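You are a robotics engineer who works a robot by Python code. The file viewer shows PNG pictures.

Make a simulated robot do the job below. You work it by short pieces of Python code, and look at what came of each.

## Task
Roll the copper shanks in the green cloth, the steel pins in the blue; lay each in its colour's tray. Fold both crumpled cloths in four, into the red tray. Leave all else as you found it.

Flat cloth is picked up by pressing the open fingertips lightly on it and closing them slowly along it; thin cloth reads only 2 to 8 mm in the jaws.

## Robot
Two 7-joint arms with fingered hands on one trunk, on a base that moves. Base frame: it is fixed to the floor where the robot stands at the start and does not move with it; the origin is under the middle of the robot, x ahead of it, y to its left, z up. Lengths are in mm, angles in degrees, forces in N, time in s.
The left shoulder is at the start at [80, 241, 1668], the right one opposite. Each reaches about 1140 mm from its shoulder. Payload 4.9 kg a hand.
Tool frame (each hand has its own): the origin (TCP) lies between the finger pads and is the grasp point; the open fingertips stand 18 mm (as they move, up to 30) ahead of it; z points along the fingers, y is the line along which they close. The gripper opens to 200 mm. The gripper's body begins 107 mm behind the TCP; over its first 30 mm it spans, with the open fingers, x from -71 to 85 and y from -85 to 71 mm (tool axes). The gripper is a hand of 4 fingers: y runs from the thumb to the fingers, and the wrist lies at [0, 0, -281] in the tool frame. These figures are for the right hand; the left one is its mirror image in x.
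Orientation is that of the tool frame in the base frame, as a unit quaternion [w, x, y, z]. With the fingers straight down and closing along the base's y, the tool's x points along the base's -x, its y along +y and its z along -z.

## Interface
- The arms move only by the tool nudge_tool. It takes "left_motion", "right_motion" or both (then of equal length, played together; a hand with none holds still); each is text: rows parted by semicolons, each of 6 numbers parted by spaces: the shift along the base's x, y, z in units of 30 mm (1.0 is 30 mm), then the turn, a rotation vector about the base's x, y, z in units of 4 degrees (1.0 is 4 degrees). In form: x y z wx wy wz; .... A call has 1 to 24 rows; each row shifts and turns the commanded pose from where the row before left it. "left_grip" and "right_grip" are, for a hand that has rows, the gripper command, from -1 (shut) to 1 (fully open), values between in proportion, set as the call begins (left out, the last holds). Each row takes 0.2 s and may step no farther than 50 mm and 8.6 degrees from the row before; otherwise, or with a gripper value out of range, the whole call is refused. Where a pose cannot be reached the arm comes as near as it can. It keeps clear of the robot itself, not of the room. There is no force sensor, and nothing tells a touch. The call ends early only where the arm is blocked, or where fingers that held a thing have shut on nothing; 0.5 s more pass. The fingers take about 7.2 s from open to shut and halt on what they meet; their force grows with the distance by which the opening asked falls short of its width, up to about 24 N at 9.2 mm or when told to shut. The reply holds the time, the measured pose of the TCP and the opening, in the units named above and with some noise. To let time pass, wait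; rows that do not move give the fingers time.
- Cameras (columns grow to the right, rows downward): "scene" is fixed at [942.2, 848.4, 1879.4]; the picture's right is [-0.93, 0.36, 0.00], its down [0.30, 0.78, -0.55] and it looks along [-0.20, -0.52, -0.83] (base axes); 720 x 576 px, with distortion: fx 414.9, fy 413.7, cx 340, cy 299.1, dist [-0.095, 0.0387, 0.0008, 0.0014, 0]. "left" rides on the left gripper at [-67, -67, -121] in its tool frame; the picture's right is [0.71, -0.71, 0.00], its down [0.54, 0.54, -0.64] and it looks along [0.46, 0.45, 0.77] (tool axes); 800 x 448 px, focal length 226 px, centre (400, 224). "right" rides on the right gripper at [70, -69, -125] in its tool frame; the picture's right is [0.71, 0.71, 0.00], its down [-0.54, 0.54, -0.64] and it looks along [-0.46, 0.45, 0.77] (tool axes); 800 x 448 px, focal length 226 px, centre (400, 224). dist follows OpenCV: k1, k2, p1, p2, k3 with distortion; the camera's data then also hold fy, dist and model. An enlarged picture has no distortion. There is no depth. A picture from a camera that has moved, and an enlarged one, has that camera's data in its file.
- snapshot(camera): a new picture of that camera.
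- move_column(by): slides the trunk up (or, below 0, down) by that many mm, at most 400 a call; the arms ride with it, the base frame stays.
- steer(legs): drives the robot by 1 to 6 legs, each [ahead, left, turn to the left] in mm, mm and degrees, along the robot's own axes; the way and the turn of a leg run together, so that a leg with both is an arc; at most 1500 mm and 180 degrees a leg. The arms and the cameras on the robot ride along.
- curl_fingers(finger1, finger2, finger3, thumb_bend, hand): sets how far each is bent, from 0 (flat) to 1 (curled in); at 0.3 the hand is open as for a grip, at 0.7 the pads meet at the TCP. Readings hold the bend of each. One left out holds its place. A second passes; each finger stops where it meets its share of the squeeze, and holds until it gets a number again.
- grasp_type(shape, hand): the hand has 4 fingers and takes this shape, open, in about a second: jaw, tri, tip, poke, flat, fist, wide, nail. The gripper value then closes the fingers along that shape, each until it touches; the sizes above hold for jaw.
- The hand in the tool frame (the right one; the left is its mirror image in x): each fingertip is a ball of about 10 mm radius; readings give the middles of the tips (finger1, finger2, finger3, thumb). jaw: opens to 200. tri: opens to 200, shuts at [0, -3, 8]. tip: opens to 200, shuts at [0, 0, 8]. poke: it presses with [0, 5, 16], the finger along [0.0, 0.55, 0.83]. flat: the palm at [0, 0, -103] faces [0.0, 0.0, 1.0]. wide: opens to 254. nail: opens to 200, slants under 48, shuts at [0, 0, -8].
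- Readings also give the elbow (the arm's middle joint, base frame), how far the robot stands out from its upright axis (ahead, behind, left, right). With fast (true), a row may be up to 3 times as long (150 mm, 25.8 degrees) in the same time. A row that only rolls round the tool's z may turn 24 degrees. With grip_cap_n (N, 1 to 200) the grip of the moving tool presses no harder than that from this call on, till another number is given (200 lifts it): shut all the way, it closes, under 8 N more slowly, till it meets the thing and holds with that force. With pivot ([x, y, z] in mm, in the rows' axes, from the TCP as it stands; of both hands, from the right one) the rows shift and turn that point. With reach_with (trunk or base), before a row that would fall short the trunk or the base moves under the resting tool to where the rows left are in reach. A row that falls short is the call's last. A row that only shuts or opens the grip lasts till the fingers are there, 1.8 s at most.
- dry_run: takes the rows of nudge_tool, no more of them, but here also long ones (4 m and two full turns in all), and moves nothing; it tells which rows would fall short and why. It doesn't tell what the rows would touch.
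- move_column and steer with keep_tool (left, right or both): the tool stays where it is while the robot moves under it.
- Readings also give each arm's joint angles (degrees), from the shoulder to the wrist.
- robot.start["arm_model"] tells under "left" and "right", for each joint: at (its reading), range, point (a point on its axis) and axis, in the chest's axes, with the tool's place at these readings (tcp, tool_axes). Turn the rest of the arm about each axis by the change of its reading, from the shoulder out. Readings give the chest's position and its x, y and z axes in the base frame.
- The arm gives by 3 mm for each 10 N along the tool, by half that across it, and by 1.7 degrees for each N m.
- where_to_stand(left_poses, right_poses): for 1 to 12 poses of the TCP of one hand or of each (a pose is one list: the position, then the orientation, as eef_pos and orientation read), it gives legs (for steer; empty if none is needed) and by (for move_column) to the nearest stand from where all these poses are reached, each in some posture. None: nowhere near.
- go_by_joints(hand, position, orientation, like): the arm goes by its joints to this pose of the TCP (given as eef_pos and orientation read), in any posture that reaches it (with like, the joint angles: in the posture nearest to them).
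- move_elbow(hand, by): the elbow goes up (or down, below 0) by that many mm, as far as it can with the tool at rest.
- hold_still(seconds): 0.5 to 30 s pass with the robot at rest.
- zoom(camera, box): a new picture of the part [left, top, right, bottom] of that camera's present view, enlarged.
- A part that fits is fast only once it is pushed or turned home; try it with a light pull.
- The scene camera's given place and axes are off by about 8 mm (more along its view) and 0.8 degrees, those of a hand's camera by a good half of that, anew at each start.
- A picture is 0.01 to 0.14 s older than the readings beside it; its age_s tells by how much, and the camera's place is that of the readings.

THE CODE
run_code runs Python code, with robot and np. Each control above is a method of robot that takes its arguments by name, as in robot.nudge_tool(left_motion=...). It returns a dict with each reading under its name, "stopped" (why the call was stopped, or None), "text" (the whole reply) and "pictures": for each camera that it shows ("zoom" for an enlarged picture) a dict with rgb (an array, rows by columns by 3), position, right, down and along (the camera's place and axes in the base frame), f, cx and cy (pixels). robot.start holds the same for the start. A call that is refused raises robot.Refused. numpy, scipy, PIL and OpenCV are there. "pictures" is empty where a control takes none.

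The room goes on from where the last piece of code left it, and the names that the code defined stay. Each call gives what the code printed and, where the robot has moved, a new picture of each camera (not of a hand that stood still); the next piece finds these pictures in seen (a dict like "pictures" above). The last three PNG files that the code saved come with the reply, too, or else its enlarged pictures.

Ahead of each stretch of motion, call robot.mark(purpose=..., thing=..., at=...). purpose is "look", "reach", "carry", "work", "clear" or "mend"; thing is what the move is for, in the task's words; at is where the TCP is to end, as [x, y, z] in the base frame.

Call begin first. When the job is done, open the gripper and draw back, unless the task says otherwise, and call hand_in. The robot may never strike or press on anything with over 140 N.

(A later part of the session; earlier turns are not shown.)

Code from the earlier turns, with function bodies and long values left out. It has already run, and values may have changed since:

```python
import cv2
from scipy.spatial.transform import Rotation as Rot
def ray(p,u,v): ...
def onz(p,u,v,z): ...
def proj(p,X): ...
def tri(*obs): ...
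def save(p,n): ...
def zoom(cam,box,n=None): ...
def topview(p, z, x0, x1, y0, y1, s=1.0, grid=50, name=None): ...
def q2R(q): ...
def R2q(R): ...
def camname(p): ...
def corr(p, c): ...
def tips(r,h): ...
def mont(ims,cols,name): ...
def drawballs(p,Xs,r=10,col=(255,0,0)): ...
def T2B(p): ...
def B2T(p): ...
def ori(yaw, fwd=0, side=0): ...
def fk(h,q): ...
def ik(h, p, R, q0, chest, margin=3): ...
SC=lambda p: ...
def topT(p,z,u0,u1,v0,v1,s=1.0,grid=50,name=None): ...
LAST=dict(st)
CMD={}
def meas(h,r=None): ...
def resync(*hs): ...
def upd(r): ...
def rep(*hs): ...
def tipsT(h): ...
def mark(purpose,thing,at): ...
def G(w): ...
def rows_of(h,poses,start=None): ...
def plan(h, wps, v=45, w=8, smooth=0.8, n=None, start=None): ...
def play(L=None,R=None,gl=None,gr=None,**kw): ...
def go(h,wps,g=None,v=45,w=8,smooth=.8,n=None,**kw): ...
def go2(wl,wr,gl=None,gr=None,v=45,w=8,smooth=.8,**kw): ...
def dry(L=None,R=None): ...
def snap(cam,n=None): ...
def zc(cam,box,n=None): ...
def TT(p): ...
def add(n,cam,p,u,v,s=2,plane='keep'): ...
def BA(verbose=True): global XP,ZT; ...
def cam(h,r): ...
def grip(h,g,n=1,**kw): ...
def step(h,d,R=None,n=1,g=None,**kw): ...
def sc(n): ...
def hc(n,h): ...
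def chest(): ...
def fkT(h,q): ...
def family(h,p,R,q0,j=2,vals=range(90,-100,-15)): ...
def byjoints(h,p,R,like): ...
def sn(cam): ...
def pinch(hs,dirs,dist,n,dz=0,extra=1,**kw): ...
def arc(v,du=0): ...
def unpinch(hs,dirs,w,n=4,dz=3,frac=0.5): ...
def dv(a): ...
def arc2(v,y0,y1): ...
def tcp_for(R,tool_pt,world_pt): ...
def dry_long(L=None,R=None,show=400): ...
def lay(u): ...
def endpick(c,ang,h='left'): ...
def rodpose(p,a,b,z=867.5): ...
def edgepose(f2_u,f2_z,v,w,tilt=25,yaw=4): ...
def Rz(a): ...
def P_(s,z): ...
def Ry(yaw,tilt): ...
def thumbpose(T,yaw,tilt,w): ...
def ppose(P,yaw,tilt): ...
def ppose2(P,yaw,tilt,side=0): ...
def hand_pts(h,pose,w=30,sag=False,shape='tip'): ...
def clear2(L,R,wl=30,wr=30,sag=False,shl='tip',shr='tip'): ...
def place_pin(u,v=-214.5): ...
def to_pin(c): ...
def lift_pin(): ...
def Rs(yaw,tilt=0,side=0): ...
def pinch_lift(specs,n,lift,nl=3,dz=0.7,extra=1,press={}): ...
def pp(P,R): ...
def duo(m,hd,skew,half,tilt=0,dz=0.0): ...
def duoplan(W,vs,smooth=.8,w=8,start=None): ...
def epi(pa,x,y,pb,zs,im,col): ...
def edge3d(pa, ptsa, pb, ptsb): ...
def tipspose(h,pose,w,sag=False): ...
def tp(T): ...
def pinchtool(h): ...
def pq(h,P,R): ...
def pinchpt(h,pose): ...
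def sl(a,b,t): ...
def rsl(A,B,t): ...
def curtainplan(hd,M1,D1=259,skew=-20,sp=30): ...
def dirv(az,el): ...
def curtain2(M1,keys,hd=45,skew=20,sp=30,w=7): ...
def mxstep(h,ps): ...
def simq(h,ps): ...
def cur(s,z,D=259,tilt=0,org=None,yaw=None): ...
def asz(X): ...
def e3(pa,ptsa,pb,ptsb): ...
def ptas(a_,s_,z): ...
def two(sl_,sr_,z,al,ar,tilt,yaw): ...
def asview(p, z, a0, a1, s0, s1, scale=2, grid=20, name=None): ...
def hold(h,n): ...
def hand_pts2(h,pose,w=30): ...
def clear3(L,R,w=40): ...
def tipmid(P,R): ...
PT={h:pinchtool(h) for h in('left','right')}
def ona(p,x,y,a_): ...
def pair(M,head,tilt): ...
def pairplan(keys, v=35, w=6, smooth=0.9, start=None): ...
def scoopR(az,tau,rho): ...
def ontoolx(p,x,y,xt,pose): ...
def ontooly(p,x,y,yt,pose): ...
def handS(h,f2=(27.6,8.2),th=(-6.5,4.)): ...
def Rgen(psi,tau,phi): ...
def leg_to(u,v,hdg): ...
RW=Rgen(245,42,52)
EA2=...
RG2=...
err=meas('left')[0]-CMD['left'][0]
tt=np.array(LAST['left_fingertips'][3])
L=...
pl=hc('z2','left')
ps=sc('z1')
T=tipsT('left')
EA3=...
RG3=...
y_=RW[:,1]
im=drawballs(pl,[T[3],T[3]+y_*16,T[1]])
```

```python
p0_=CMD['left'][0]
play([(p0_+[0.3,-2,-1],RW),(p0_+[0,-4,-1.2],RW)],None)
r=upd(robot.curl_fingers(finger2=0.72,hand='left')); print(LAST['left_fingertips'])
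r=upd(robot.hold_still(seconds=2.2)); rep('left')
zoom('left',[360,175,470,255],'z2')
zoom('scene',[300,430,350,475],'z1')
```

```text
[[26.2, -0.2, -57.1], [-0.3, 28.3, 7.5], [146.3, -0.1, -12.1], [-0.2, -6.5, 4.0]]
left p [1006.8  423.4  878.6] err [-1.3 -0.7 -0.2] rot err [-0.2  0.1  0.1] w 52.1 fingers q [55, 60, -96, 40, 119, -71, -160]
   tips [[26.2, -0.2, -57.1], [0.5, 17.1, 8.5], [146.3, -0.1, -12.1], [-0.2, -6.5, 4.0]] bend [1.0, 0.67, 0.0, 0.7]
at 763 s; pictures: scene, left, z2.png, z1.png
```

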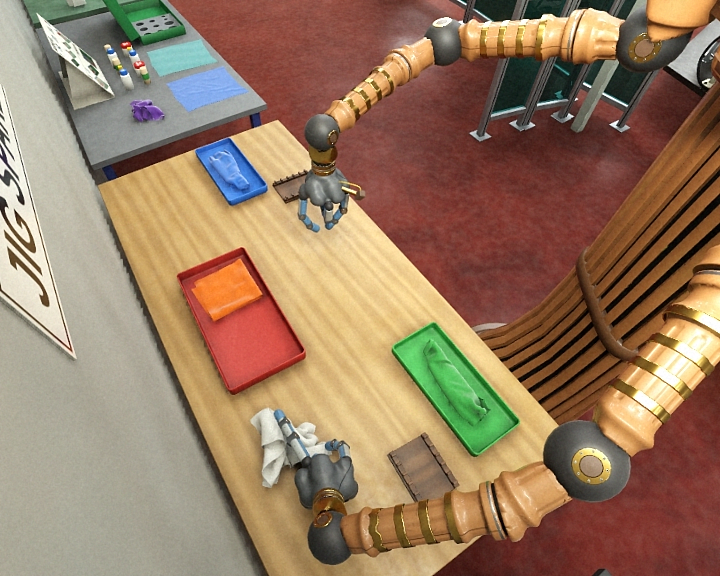

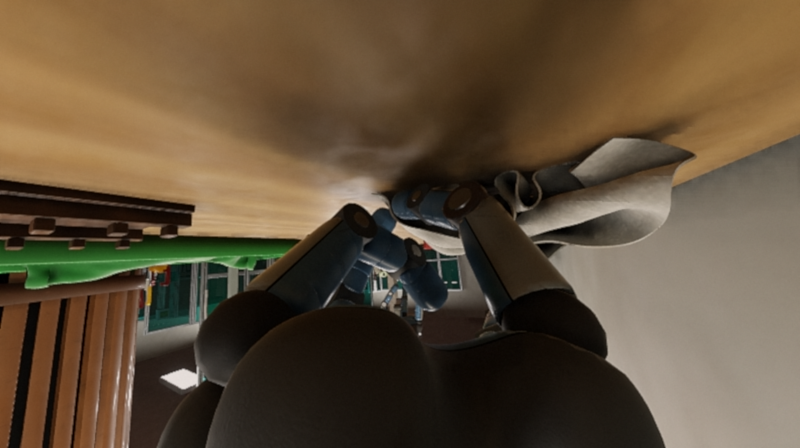

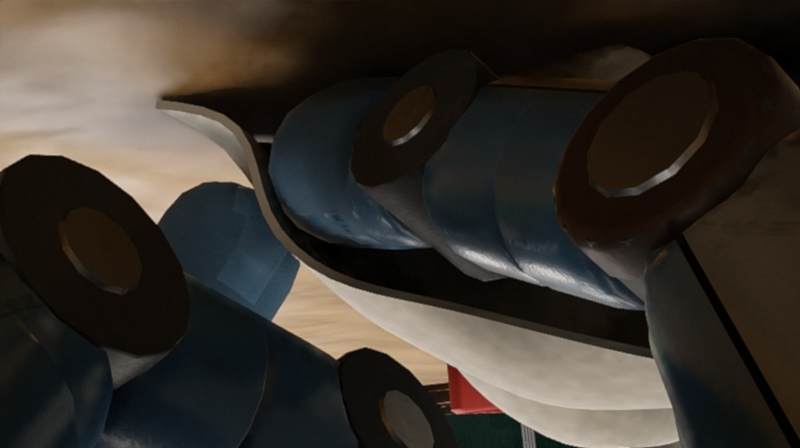

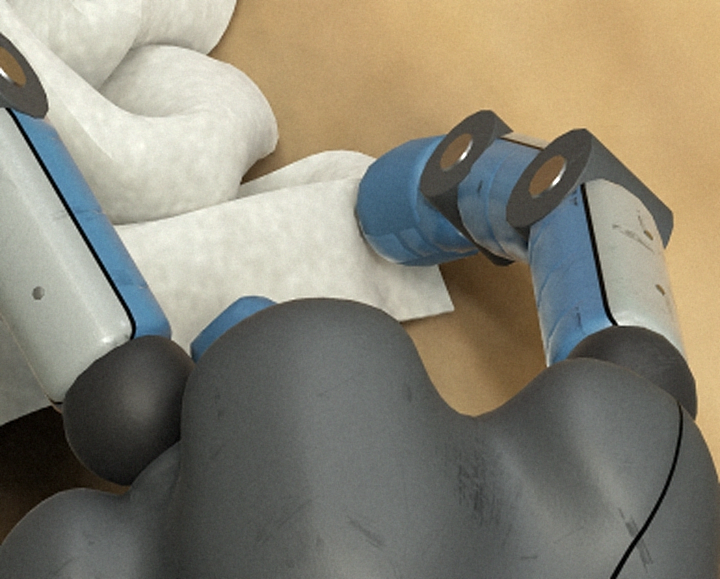

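```python
r=upd(robot.hold_still(seconds=1.8)); rep('left')
zoom('left',[360,175,470,255],'z2')
zoom('scene',[300,430,350,475],'z1')
```

```text
left p [1006.8  423.4  878.6] err [-1.3 -0.7 -0.2] rot err [-0.2  0.1  0.1] w 53.0 fingers q [55, 60, -96, 40, 119, -71, -160]
   tips [[26.2, -0.2, -57.1], [-0.1, 12.3, 8.1], [146.3, -0.1, -12.1], [-0.4, -6.9, 4.5]] bend [1.0, 0.69, 0.0, 0.7]
at 766 s; pictures: scene, z2.png, z1.png
```

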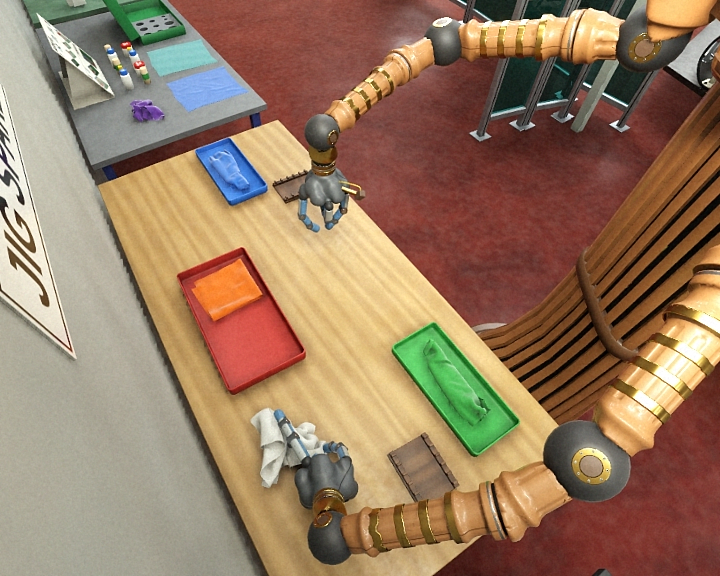

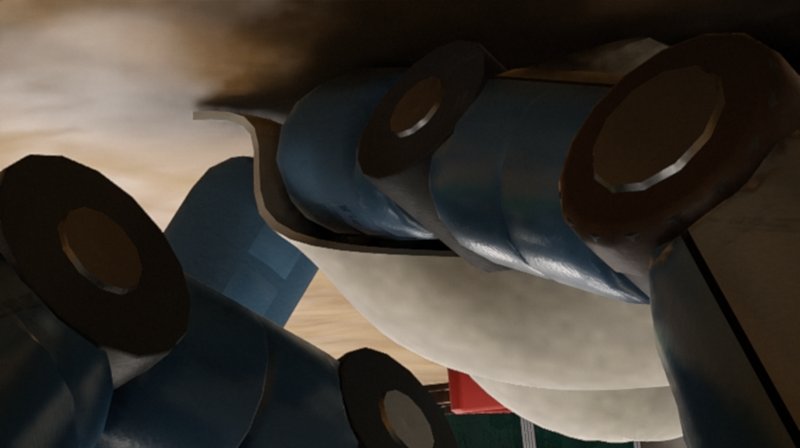

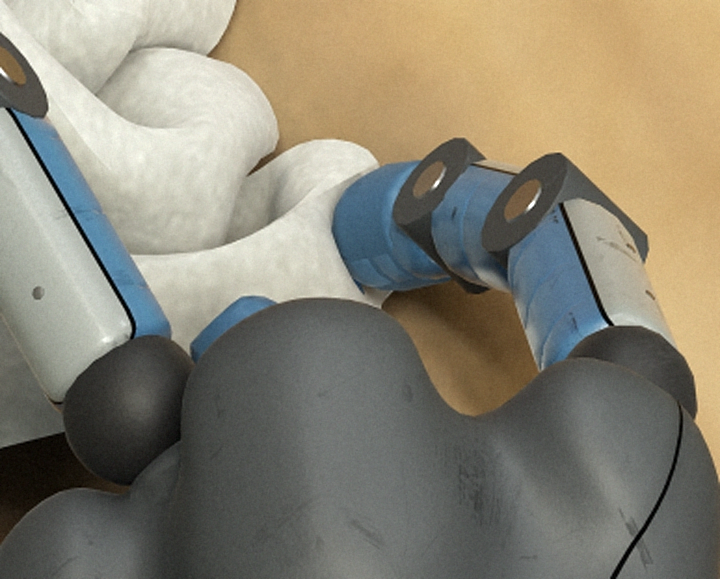

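```python
p0_=CMD['left'][0]
L=plan('left',[(p0_+[1,0,12],RW,7),(p0_+[14,-6,60],RW,16)],smooth=0.6)
mark('work','white cloth',L[-1][0])
r=play(L,None); rep('left')
zoom('left',[350,160,480,255],'z2')
zoom('scene',[270,420,350,490],'z1')
```

```text
left p [1021.6  417.6  938.5] err [-0.5 -0.4 -0.3] rot err [-0.   0.3  0. ] w 53.1 fingers q [57, 64, -96, 47, 119, -72, -154]
   tips [[26.2, -0.2, -57.1], [0.4, 11.1, 9.1], [146.3, -0.1, -12.1], [-0.4, -6.9, 4.5]] bend [1.0, 0.7, 0.0, 0.7]
at 768 s; pictures: scene, left, z2.png, z1.png
```

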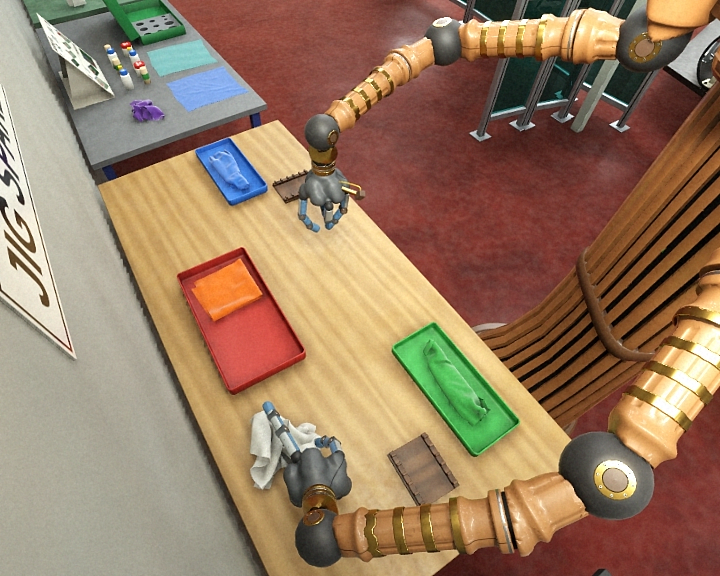

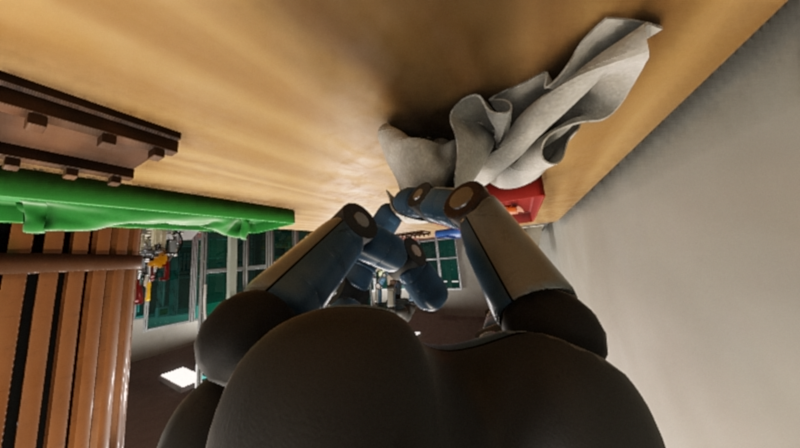

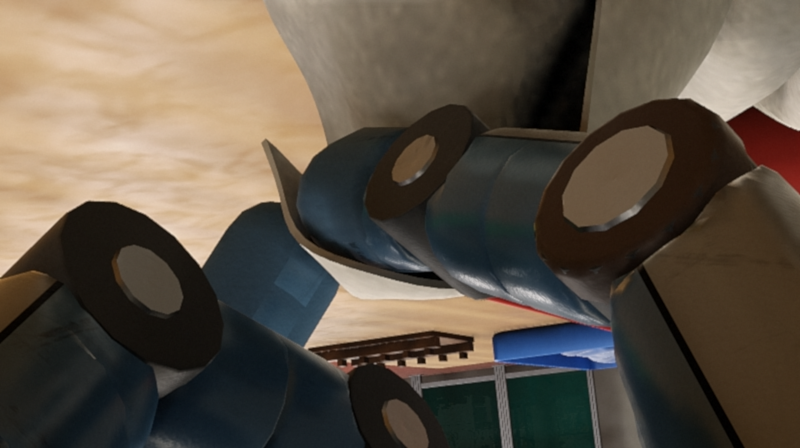

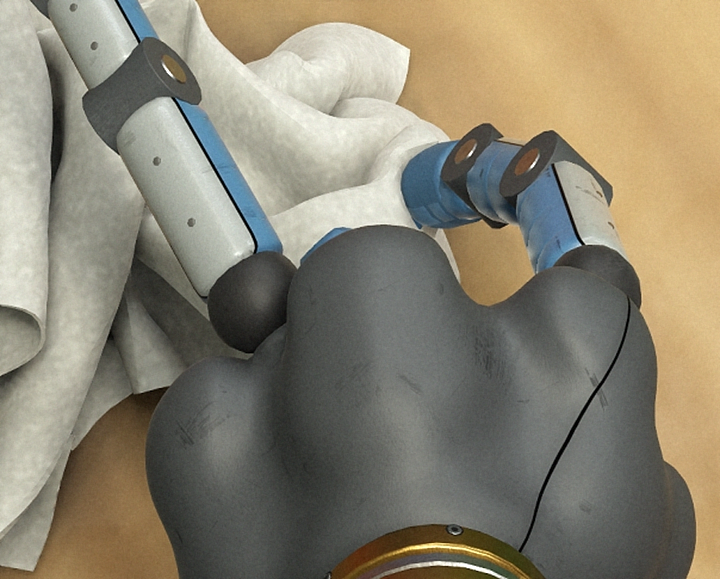

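```python
c_=chest(); Cb=np.array([c_[0],c_[1],0]); Hb=c_[3]
def relp(x,y,z): return Cb+Rz(Hb)@np.array([x,y,z],float)
RH=Ry(180+Hb,-25); R0_=CMD['left'][1]
L=plan('left',[((1010,400,1110),rsl(R0_,RH,0.4),26),((925,325,1335),rsl(R0_,RH,0.85),34),(relp(650,30,1368),RH,26)],w=7,smooth=1.1)
R_=plan('right',[(relp(615,-250,1130),Rs(Hb,0,72))],n=len(L),smooth=1.0,w=6)
print(len(L),mxstep('left',L),mxstep('right',R_),min(clear3(L,R_)))
if len(L)>24: print('long')
r=robot.dry_run(left_motion=rows_of('left',L[-24:]),right_motion=rows_of('right',R_[-24:])); print(r['text'][:400])
```

```text
28 (np.float64(33.3), np.float64(4.2)) (np.float64(8.3), np.float64(2.8)) 215
long
every row is in reach
left fingertips at the last pose, as now bent (base frame): [[647.0, 248.0, 1419.0], [673.0, 265.0, 1356.0], [618.0, 130.0, 1379.0], [687.0, 260.0, 1366.0]]
right fingertips at the last pose, as now bent (base frame): [[516.0, -41.0, 1122.0], [569.0, 13.0, 1127.0], [519.0, -35.0, 996.0], [537.0, 24.0, 1128.0]]
at 768 s; pictures: scene
```

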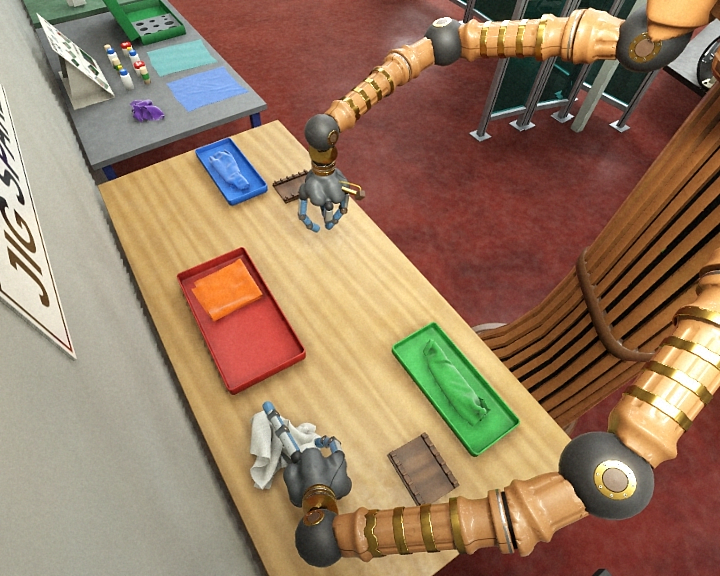

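```python
L=plan('left',[((1010,400,1110),rsl(R0_,RH,0.4),26),((925,325,1335),rsl(R0_,RH,0.85),34),(relp(650,30,1368),RH,26)],w=7,smooth=1.1,n=24)
R_=plan('right',[(relp(615,-250,1130),Rs(Hb,0,72))],n=24,smooth=1.0,w=6)
r=robot.dry_run(left_motion=rows_of('left',L),right_motion=rows_of('right',R_)); assert r['text'].startswith('every')
mark('work','white cloth',L[-1][0])
r=play(L,R_); rep()
p=sn('scene'); c=proj(p,CMD['left'][0]-[0,0,230])[0]
zoom('scene',[c[0]-110,c[1]-100,c[0]+110,c[1]+76],'z1')
```

```text
left p [ 717.5  120.9 1367.6] err [-1.5 -1.2 -0.4] rot err [-0.1  0.2 -0.2] w 53.2 fingers q [34, 109, -87, 119, 83, -82, -92]
   tips [[26.2, -0.2, -57.1], [0.4, 11.1, 9.1], [146.3, -0.1, -12.1], [-0.4, -6.9, 4.5]] bend [1.0, 0.7, 0.0, 0.7]
right p [ 532.3  -90.7 1129.7] err [-0.6 -0.7 -0.3] rot err [ 0.2  0.3 -0.1] w 52.5 fingers q [76, 50, -86, 90, 121, -80, 7]
   tips [[-26.2, 0.0, -57.3], [0.6, 28.0, 8.0], [-144.3, 0.5, -11.5], [-0.8, -5.9, 4.0]] bend [1.0, 0.63, 0.0, 0.71]
at 775 s; pictures: scene, right, left, z1.png
```

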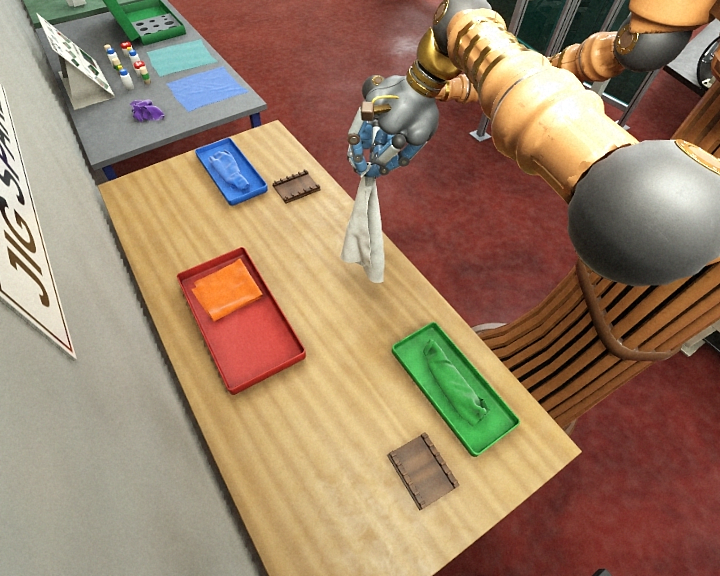

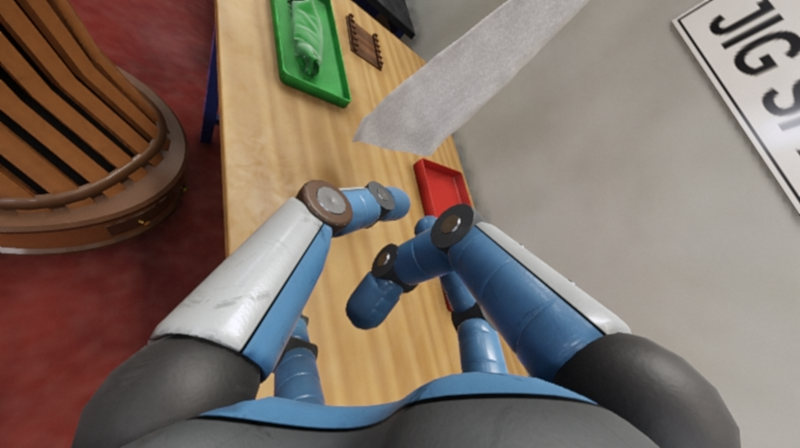

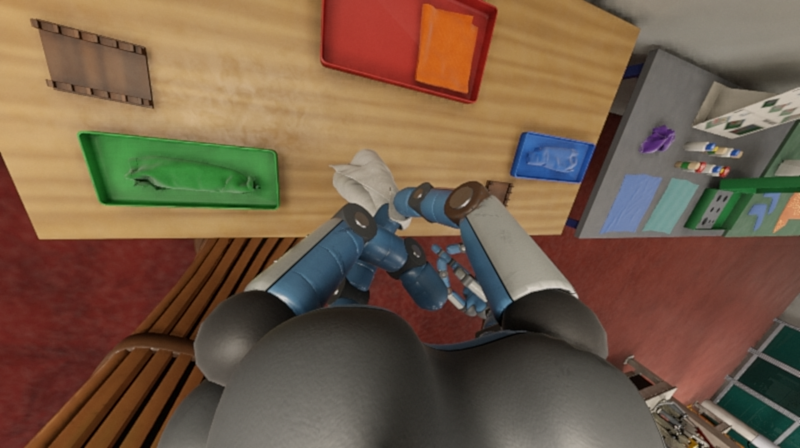

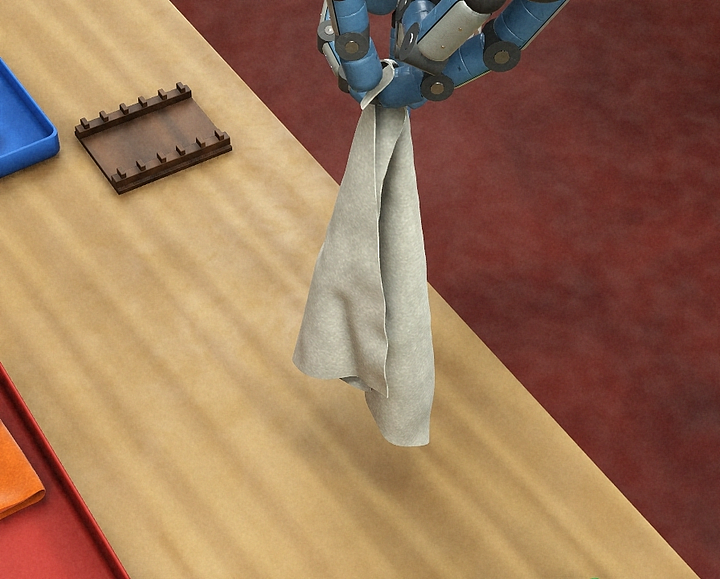

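```python
zoom('scene',[325,165,405,295],'z1'); zoom('right',[340,0,620,170],'z2'); zoom('left',[315,135,445,235],'z3')
```

```text
at 780 s; pictures: z1.png, z2.png, z3.png
```

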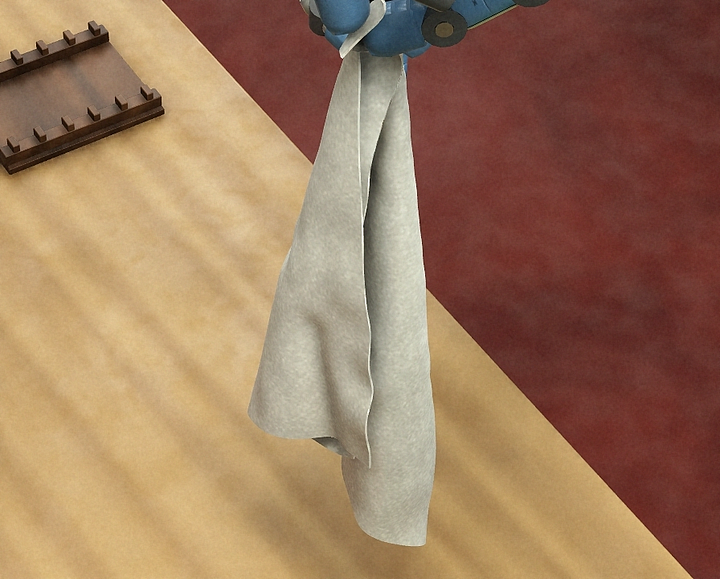

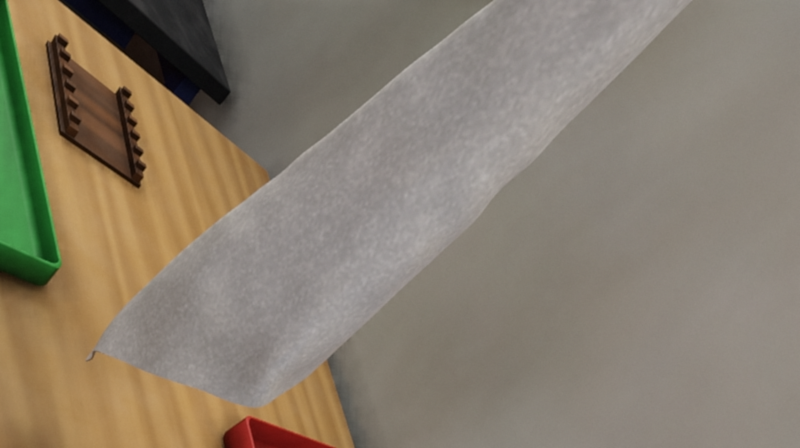

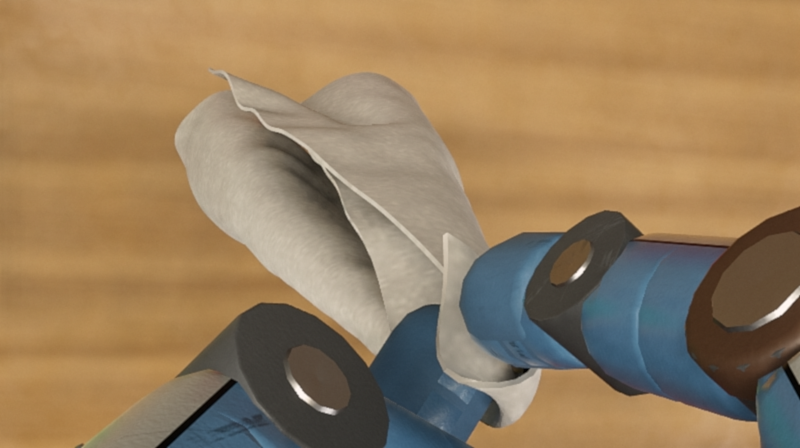

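```python
ps=sc('z1');pr=hc('z2','right');pl=hc('z3','left')
PT['left']=pinchtool('left'); PL0=pinchpt('left',meas('left')); print(PL0)
def show(n,*o):
    X,e=tri(*o); print(n,X,e,'dist',np.linalg.norm(X-PL0).round(),'| s',proj(ps,X).round()[0],'r',proj(pr,X).round()[0],'l',proj(pl,X).round()[0])
show('G',(ps,370,467),(pl,212,70))
show('bulge',(ps,252,420),(pl,370,73))
show('low',(ps,427,545),(pl,176,140))
show('low-r',(ps,427,545),(pr,97,350))
show('low-r2',(ps,427,545),(pr,90,358))
show('b-r',(ps,345,458),(pr,262,405))
im=ps['rgb'].copy()
for (x,y),col in [((97,350),(255,0,0)),((262,405),(0,0,255))]:
    o,d=ray(pr,x,y)
    for t in range(300,620,20):
        X=o+d/np.linalg.norm(d)*t;q=proj(ps,X)[0]
        cv2.circle(im,(int(q[0]),int(q[1])),3,col,-1);cv2.putText(im,'%d/%d'%(X[2],np.linalg.norm(X-PL0)),(int(q[0])+4,int(q[1])),0,.35,col,1)
save(im,'a'); print(pr['position'])
```

```text
[ 718.30877919  120.32721021 1360.54725223]
G [ 733.5  157.3 1099.8] [11.0, 11.0] dist 264.0 | s [349. 465.] r [300. 223.] l [193.  91.]
bulge [ 747.5   82.9 1069.2] [0.6, 0.6] dist 295.0 | s [253. 420.] r [305. 360.] l [371.  72.]
low [ 694.1  166.9 1008.4] [11.3, 11.3] dist 356.0 | s [407. 545.] r [157. 283.] l [161. 159.]
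low-r [666.3 142.8 960.4] [6.5, 6.5] dist 404.0 | s [416. 543.] r [ 90. 343.] l [206. 203.]
low-r2 [663.6 139.5 954.5] [6.7, 6.7] dist 410.0 | s [416. 543.] r [ 83. 350.] l [212. 206.]
b-r [ 715.9   85.5 1033.4] [27.9, 27.9] dist 329.0 | s [301. 440.] r [231. 374.] l [344. 136.]
[ 426.1505152  -131.98643656 1230.06514067]
at 780 s; pictures: a.png
```

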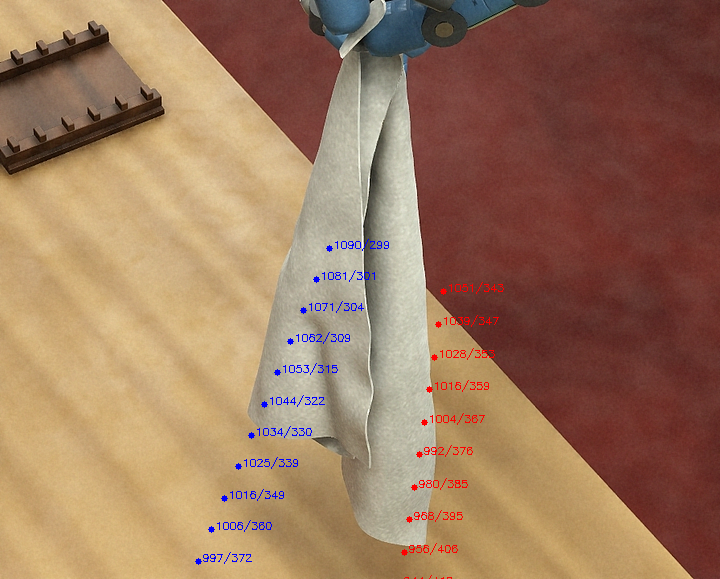

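```python
print('corner in tool',[ontooly(pl,447,236,yt,meas('left')) for yt in(0,2,5)],'edgeA',[ontooly(pl,438,350,yt,meas('left')) for yt in(2,5)],PT['left'])
Pp=pinchpt('left',CMD['left'])
def hang(yaw_rel,tilt): return Rz(Hb)@Rot.from_rotvec([0,-np.radians(tilt),0]).as_matrix()@Ry(yaw_rel,0)
Pn=relp(650,20,1352)
wps=[pq('left',Pp+(Pn-Pp)*t,hang(180+160*t,25-13*t)) for t in(0.25,0.5,0.75,1)]
L=plan('left',wps,w=8.3,smooth=1.3,n=24)
print(mxstep('left',L))
r=robot.dry_run(left_motion=rows_of('left',L)); print(r['text'][:300])
assert r['text'].startswith('every') and mxstep('left',L)[1]<8.6
mark('work','white cloth',L[-1][0])
r=play(L,None); rep('left')
lg=leg_to(158,-25,0); print(lg)
mark('carry','white cloth',[808,-5,1360])
r=upd(robot.steer(legs=[lg])); resync(); print(chest()); rep()
p=sn('scene'); c=proj(p,CMD['left'][0]-[0,0,230])[0]
zoom('scene',[c[0]-90,c[1]-85,c[0]+90,c[1]+60],'z1')
```

```text
corner in tool [array([-9.5,  0. , 26.2]), array([-7.8,  2. , 30.6]), array([-5.2,  5. , 37.3])] edgeA [array([-8.3,  2. , -5.2]), array([-5.8,  5. , -0. ])] [0.  2.1 6.8]
(np.float64(0.8), np.float64(7.6))
every row is in reach
left fingertips at the last pose, as now bent (base frame): [[679.0, 280.0, 1416.0], [682.0, 248.0, 1352.0], [768.0, 365.0, 1381.0], [669.0, 260.0, 1352.0]]
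left p [ 710.1  115.3 1357.7] err [-1.  -1.  -0.5] rot err [ 0.1 -0.1 -0.2] w 53.2 fingers q [30, 104, -85, 109, 93, -88, 60]
   tips [[26.2, -0.2, -57.1], [0.4, 11.1, 9.1], [146.3, -0.1, -12.1], [0.1, -8.1, 5.0]] bend [1.0, 0.7, 0.0, 0.7]
[141, -471, 34.1]
(np.float64(154.51999729604879), np.float64(-19.023680916927574), np.float64(1510.0), np.float64(-0.4164792252576521))
left p [ 802.2   -0.2 1358.7] err [0. 0. 0.] rot err [0. 0. 0.] w 53.2 fingers q [30, 104, -84, 109, 93, -88, 60]
   tips [[26.2, -0.2, -57.1], [0.4, 11.1, 9.1], [146.3, -0.1, -12.1], [0.1, -8.1, 5.0]] bend [1.0, 0.7, 0.0, 0.7]
right p [ 768.9 -270.7 1130.3] err [0. 0. 0.] rot err [0. 0. 0.] w 52.5 fingers q [76, 50, -86, 90, 121, -80, 7]
   tips [[-26.2, 0.0, -57.3], [0.6, 28.0, 8.0], [-144.3, 0.5, -11.5], [-0.8, -5.9, 4.0]] bend [1.0, 0.63, 0.0, 0.71]
at 790 s; pictures: scene, right, left, z1.png
```

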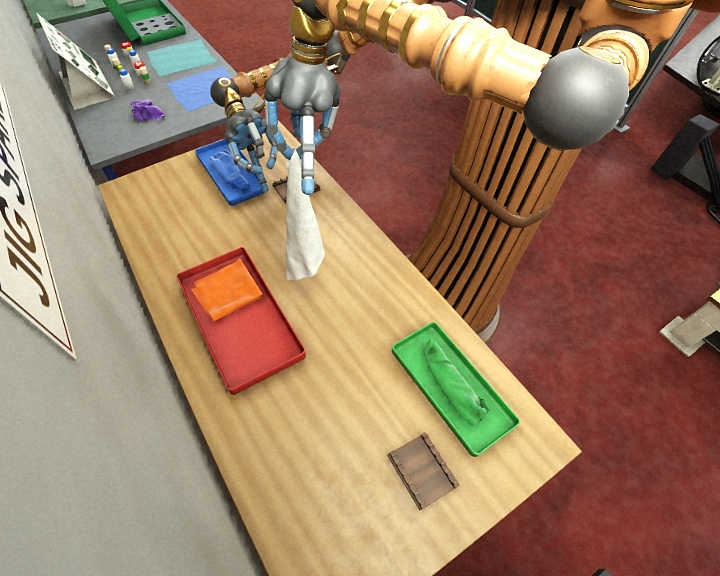

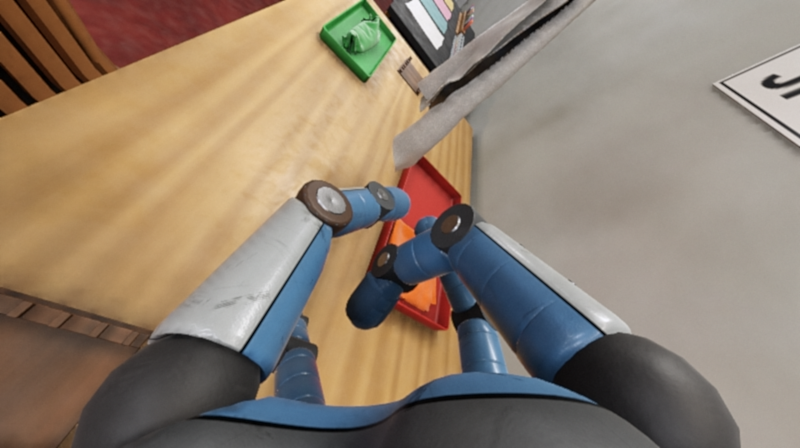

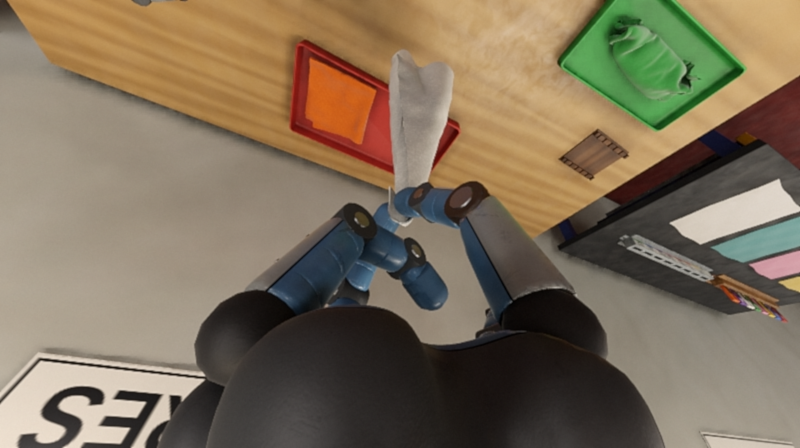

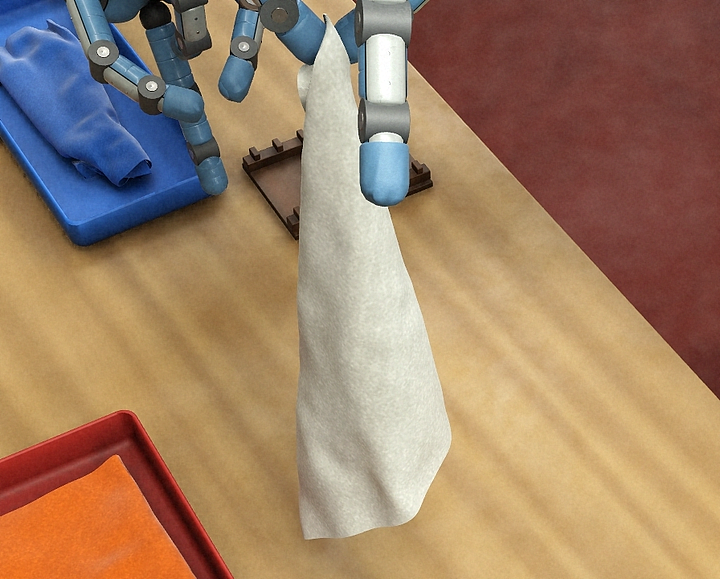

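```python
r=upd(robot.hold_still(seconds=6)); rep('left')
ims=[]
for k in range(6):
    robot.hold_still(seconds=0.6)
    ims.append(zoom('right',[380,20,560,175])['rgb'][:, 130:670][::1,::1])
mont(ims,3,'m')
zoom('right',[385,50,505,140],'z2'); zoom('left',[360,35,480,135],'z3')
```

```text
left p [ 803.    -2.1 1358.2] err [ 0.8 -1.9 -0.5] rot err [0. 0. 0.] w 53.2 fingers q [30, 104, -84, 109, 93, -88, 60]
   tips [[26.2, -0.2, -57.1], [0.4, 11.1, 9.1], [146.3, -0.1, -12.1], [0.1, -8.1, 5.0]] bend [1.0, 0.7, 0.0, 0.7]
at 803 s; pictures: scene, m.png, z2.png, z3.png
```

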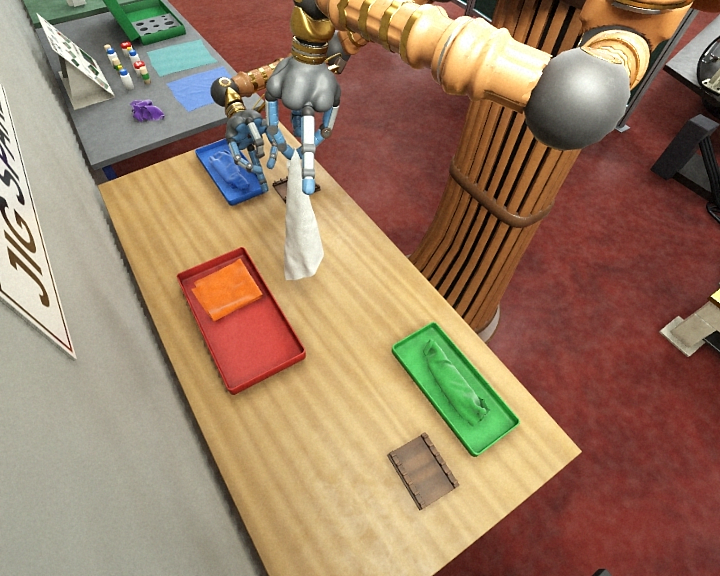

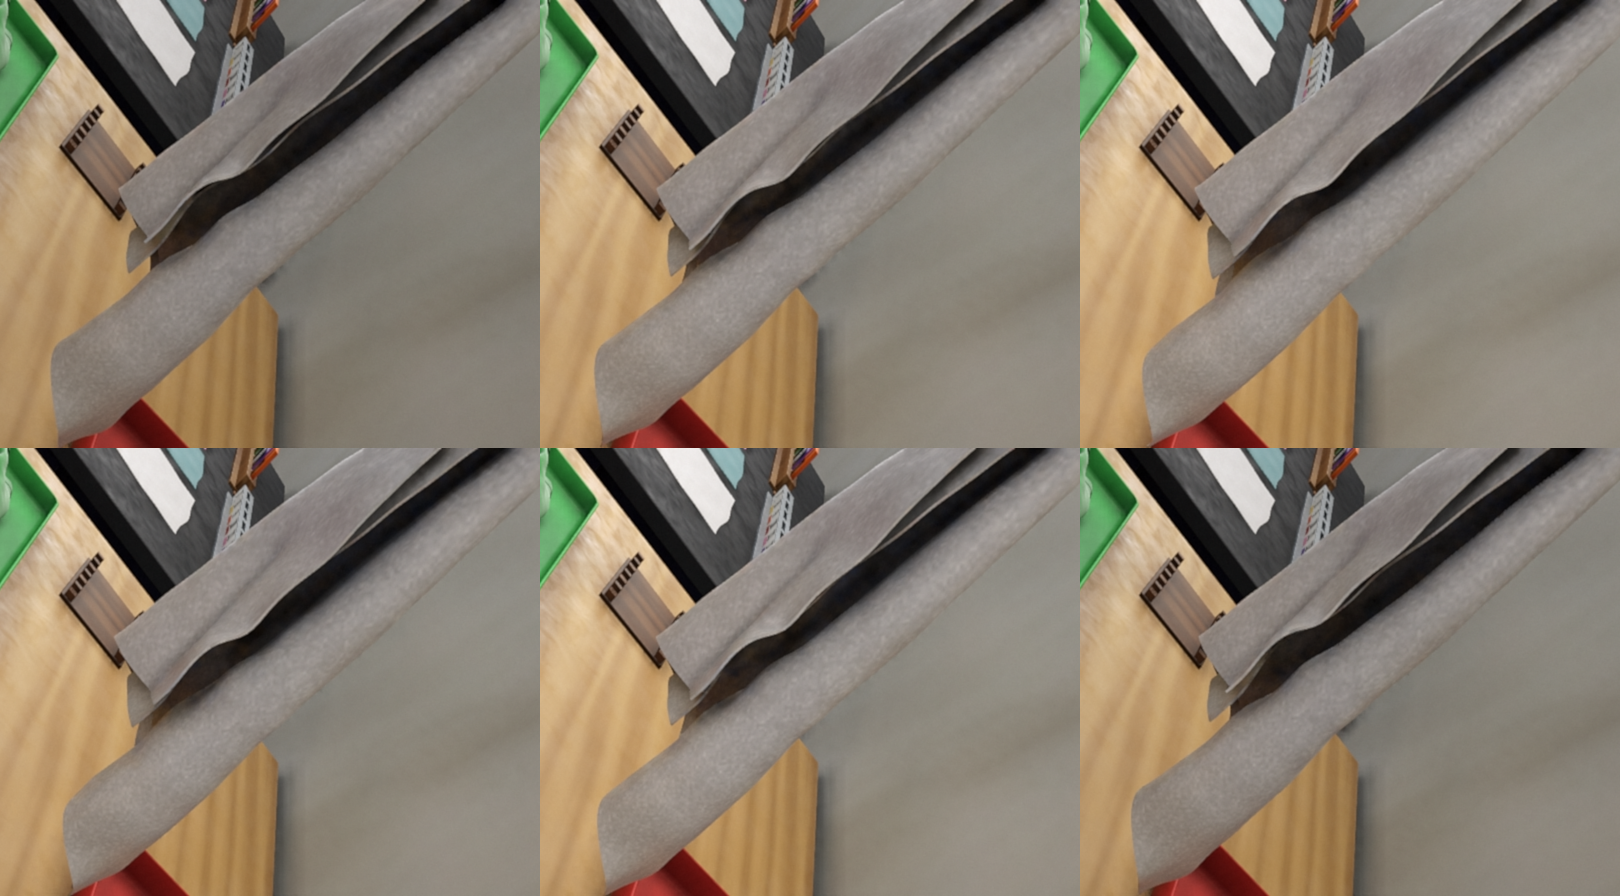

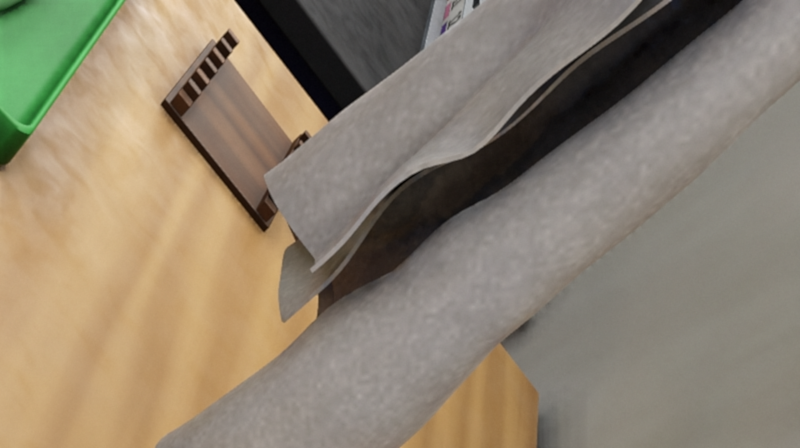

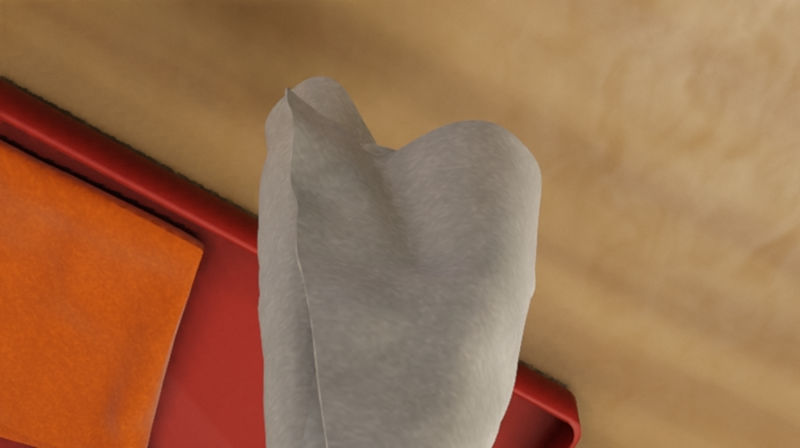

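```python
pr=hc('z2','right');pl=hc('z3','left'); PT['left']=pinchtool('left'); PL0=pinchpt('left',meas('left')); print(PL0,pr['position'],pl['position'])
X,e=tri((pr,313,270),(pl,290,89)); print('G',X,e,np.linalg.norm(X-PL0))
print('edge B');print(e3(pr,[(313,270),(350,235),(385,190),(420,166),(470,155),(500,128),(540,85),(600,40),(640,2)],pl,[(290,89),(287,100),(292,130),(292,190),(297,240),(304,290),(316,370),(326,447)]).round(1))
print('bottom');print(e3(pr,[(313,270),(305,245),(290,225),(278,205),(265,178)],pl,[(290,89),(315,108),(340,132),(365,147),(395,150),(420,133),(460,121),(500,125),(530,148),(541,180)]).round(1))
o,d=ray(pr,284,321);d/=np.linalg.norm(d)
for t in range(340,470,15): X=o+d*t; print('F?',t,X.round(),np.linalg.norm(X-PL0).round(),proj(pl,X).round()[0])
print('fold',tri((pr,160,440),(pl,320,76)))
mont([topview(p_,zz,720,880,-90,70,s=3,grid=10) for zz in (1080,1095) for p_ in(pr,pl)],2,'m')
```

```text
[ 805.96875664   -2.43151392 1351.6185203 ] [ 704.07829731 -365.93483363 1230.06097557] [ 682.48412254  -43.76233599 1469.86881542]
G [ 785.1  -41.1 1096.1] [0.5, 0.5] 259.2691092961727
edge B
[[ 785.6  -41.  1096.1    0. ]
 [ 785.6  -39.6 1109.4    0. ]
 [ 783.1  -38.8 1123.3    0. ]
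 [ 785.1  -36.3 1132.9    0.1]
 [ 792.5  -32.1 1142.8    0.1]
 [ 792.8  -30.7 1151.7    0.1]
 [ 791.8  -29.3 1164.     0. ]
 [ 794.1  -25.6 1178.8    0. ]
 [ 794.1  -23.8 1189.2    0. ]]
bottom
[[ 790.3  -22.1 1088.3    0. ]
 [ 787.9   -2.9 1083.5    0.1]
 [ 781.5    1.9 1081.9    0.1]
 [ 776.     9.3 1080.     0. ]
 [ 770.2   24.1 1076.4    0. ]]
F? 340 [ 784.  -66. 1092.] 269.0 [216.  42.]
F? 355 [ 788.  -53. 1086.] 271.0 [255.  72.]
F? 370 [ 791.  -39. 1079.] 275.0 [291.  99.]
F? 385 [ 795.  -26. 1073.] 280.0 [326. 126.]
F? 400 [ 799.  -13. 1067.] 285.0 [358. 150.]
F? 415 [ 802.    0. 1061.] 291.0 [388. 174.]
F? 430 [ 806.   13. 1055.] 297.0 [417. 196.]
F? 445 [ 809.   27. 1049.] 304.0 [444. 217.]
F? 460 [ 813.   40. 1043.] 312.0 [470. 236.]
fold (array([ 797.1,  -31.9, 1016.4]), [0.8, 0.8])
at 803 s; pictures: m.png
```

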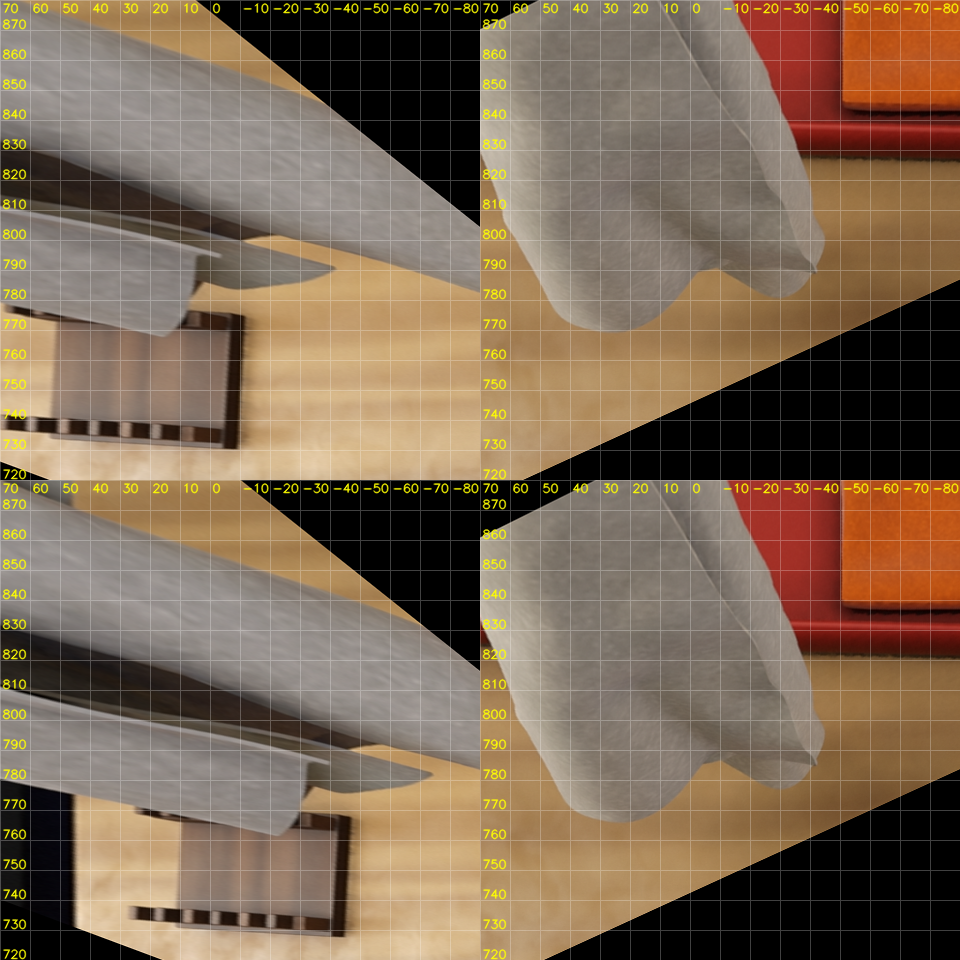

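```python
zoom('left',[365,150,455,240],'z4'); p=sn('scene'); cq=proj(p,PL0)[0]; zoom('scene',[cq[0]-22,cq[1]-15,cq[0]+22,cq[1]+25],'z5')
zoom('right',[480,0,640,80],'z6')
```

```text
at 803 s; pictures: z4.png, z5.png, z6.png
```

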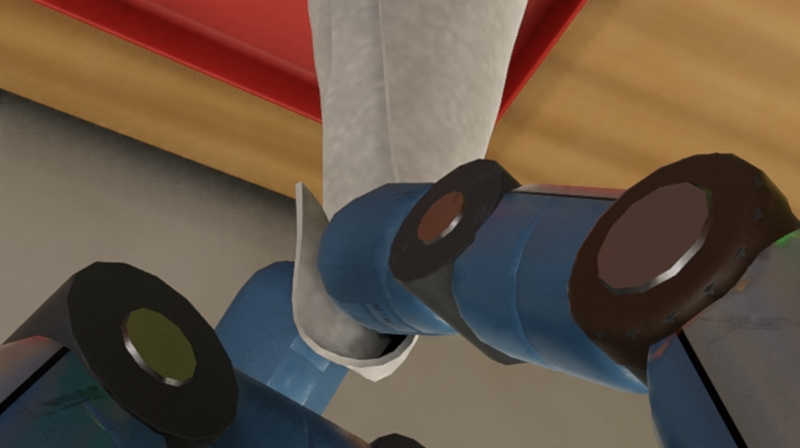

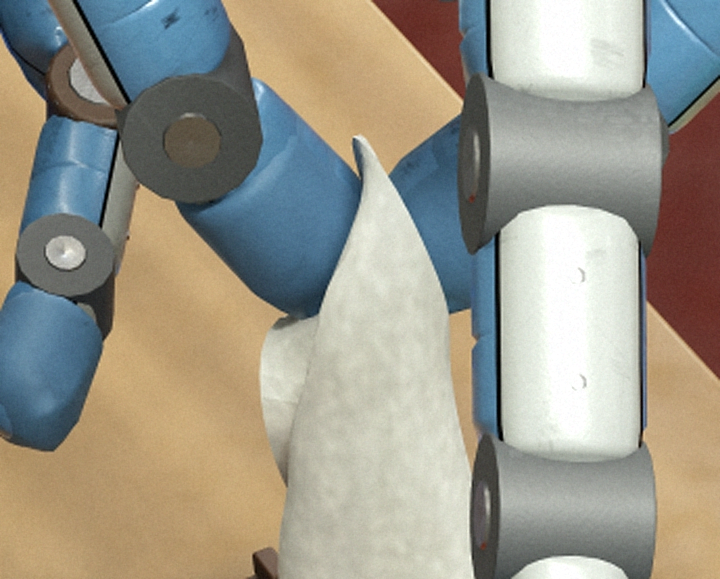

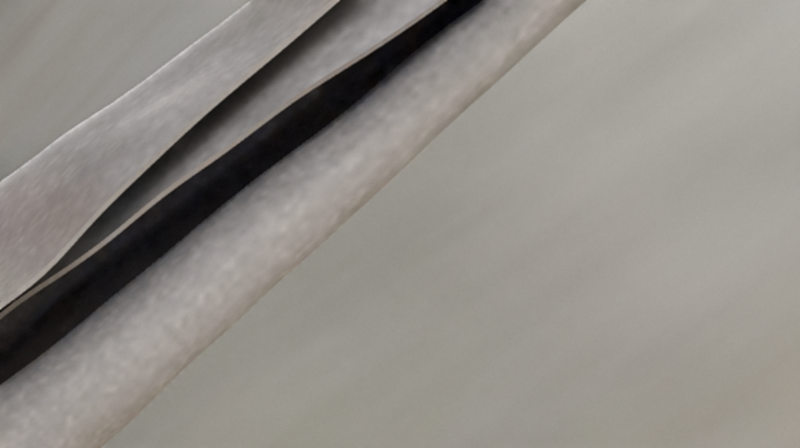

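```python
Pw=np.array([788.3,-28,1104.]); aw=dirv(76,0); nw=dirv(-14,0)
RG_=Rs(-14,0,80); f2t=np.array([0.6,28,8.])
pfin=tcp_for(RG_,f2t,Pw+nw*14); so=pfin-aw*48
R_=plan('right',[(so-aw*25,RG_,28),(so,RG_,14)],w=6,smooth=0.8)
r=robot.dry_run(right_motion=rows_of('right',R_+[(pfin,RG_)])); print(len(R_),r['text'][:200]); assert r['text'].startswith('every')
mark('reach','white cloth second corner',pfin)
r=play(None,R_); rep('right'); print(tipsT('right'))
zoom('right',[350,130,490,240],'z2'); zoom('left',[350,20,480,130],'z3')
```

```text
10 every row is in reach
right fingertips at the last pose, as now bent (base frame): [[762.0, 62.0, 1089.0], [793.0, 129.0, 1103.0], [763.0, 85.0, 965.0], [759.0, 127.0, 1103.0]]
right p [ 761.6  -79.5 1104.3] err [ 0.4 -0.6 -0.5] rot err [-0.2  0.3  0.2] w 52.5 fingers q [81, 34, -99, 105, 105, -55, 17]
   tips [[-26.2, 0.0, -57.3], [0.6, 28.0, 8.0], [-144.3, 0.5, -11.5], [-0.8, -5.9, 4.0]] bend [1.0, 0.63, 0.0, 0.71]
[[ 746.97533816 -138.77754941 1088.7448874 ]
 [ 790.69655367  -78.43664868 1103.36545557]
 [ 752.76840371 -115.49554266  964.36688069]
 [ 756.77551114  -74.40738583 1102.81963963]]
at 806 s; pictures: scene, right, z2.png, z3.png
```

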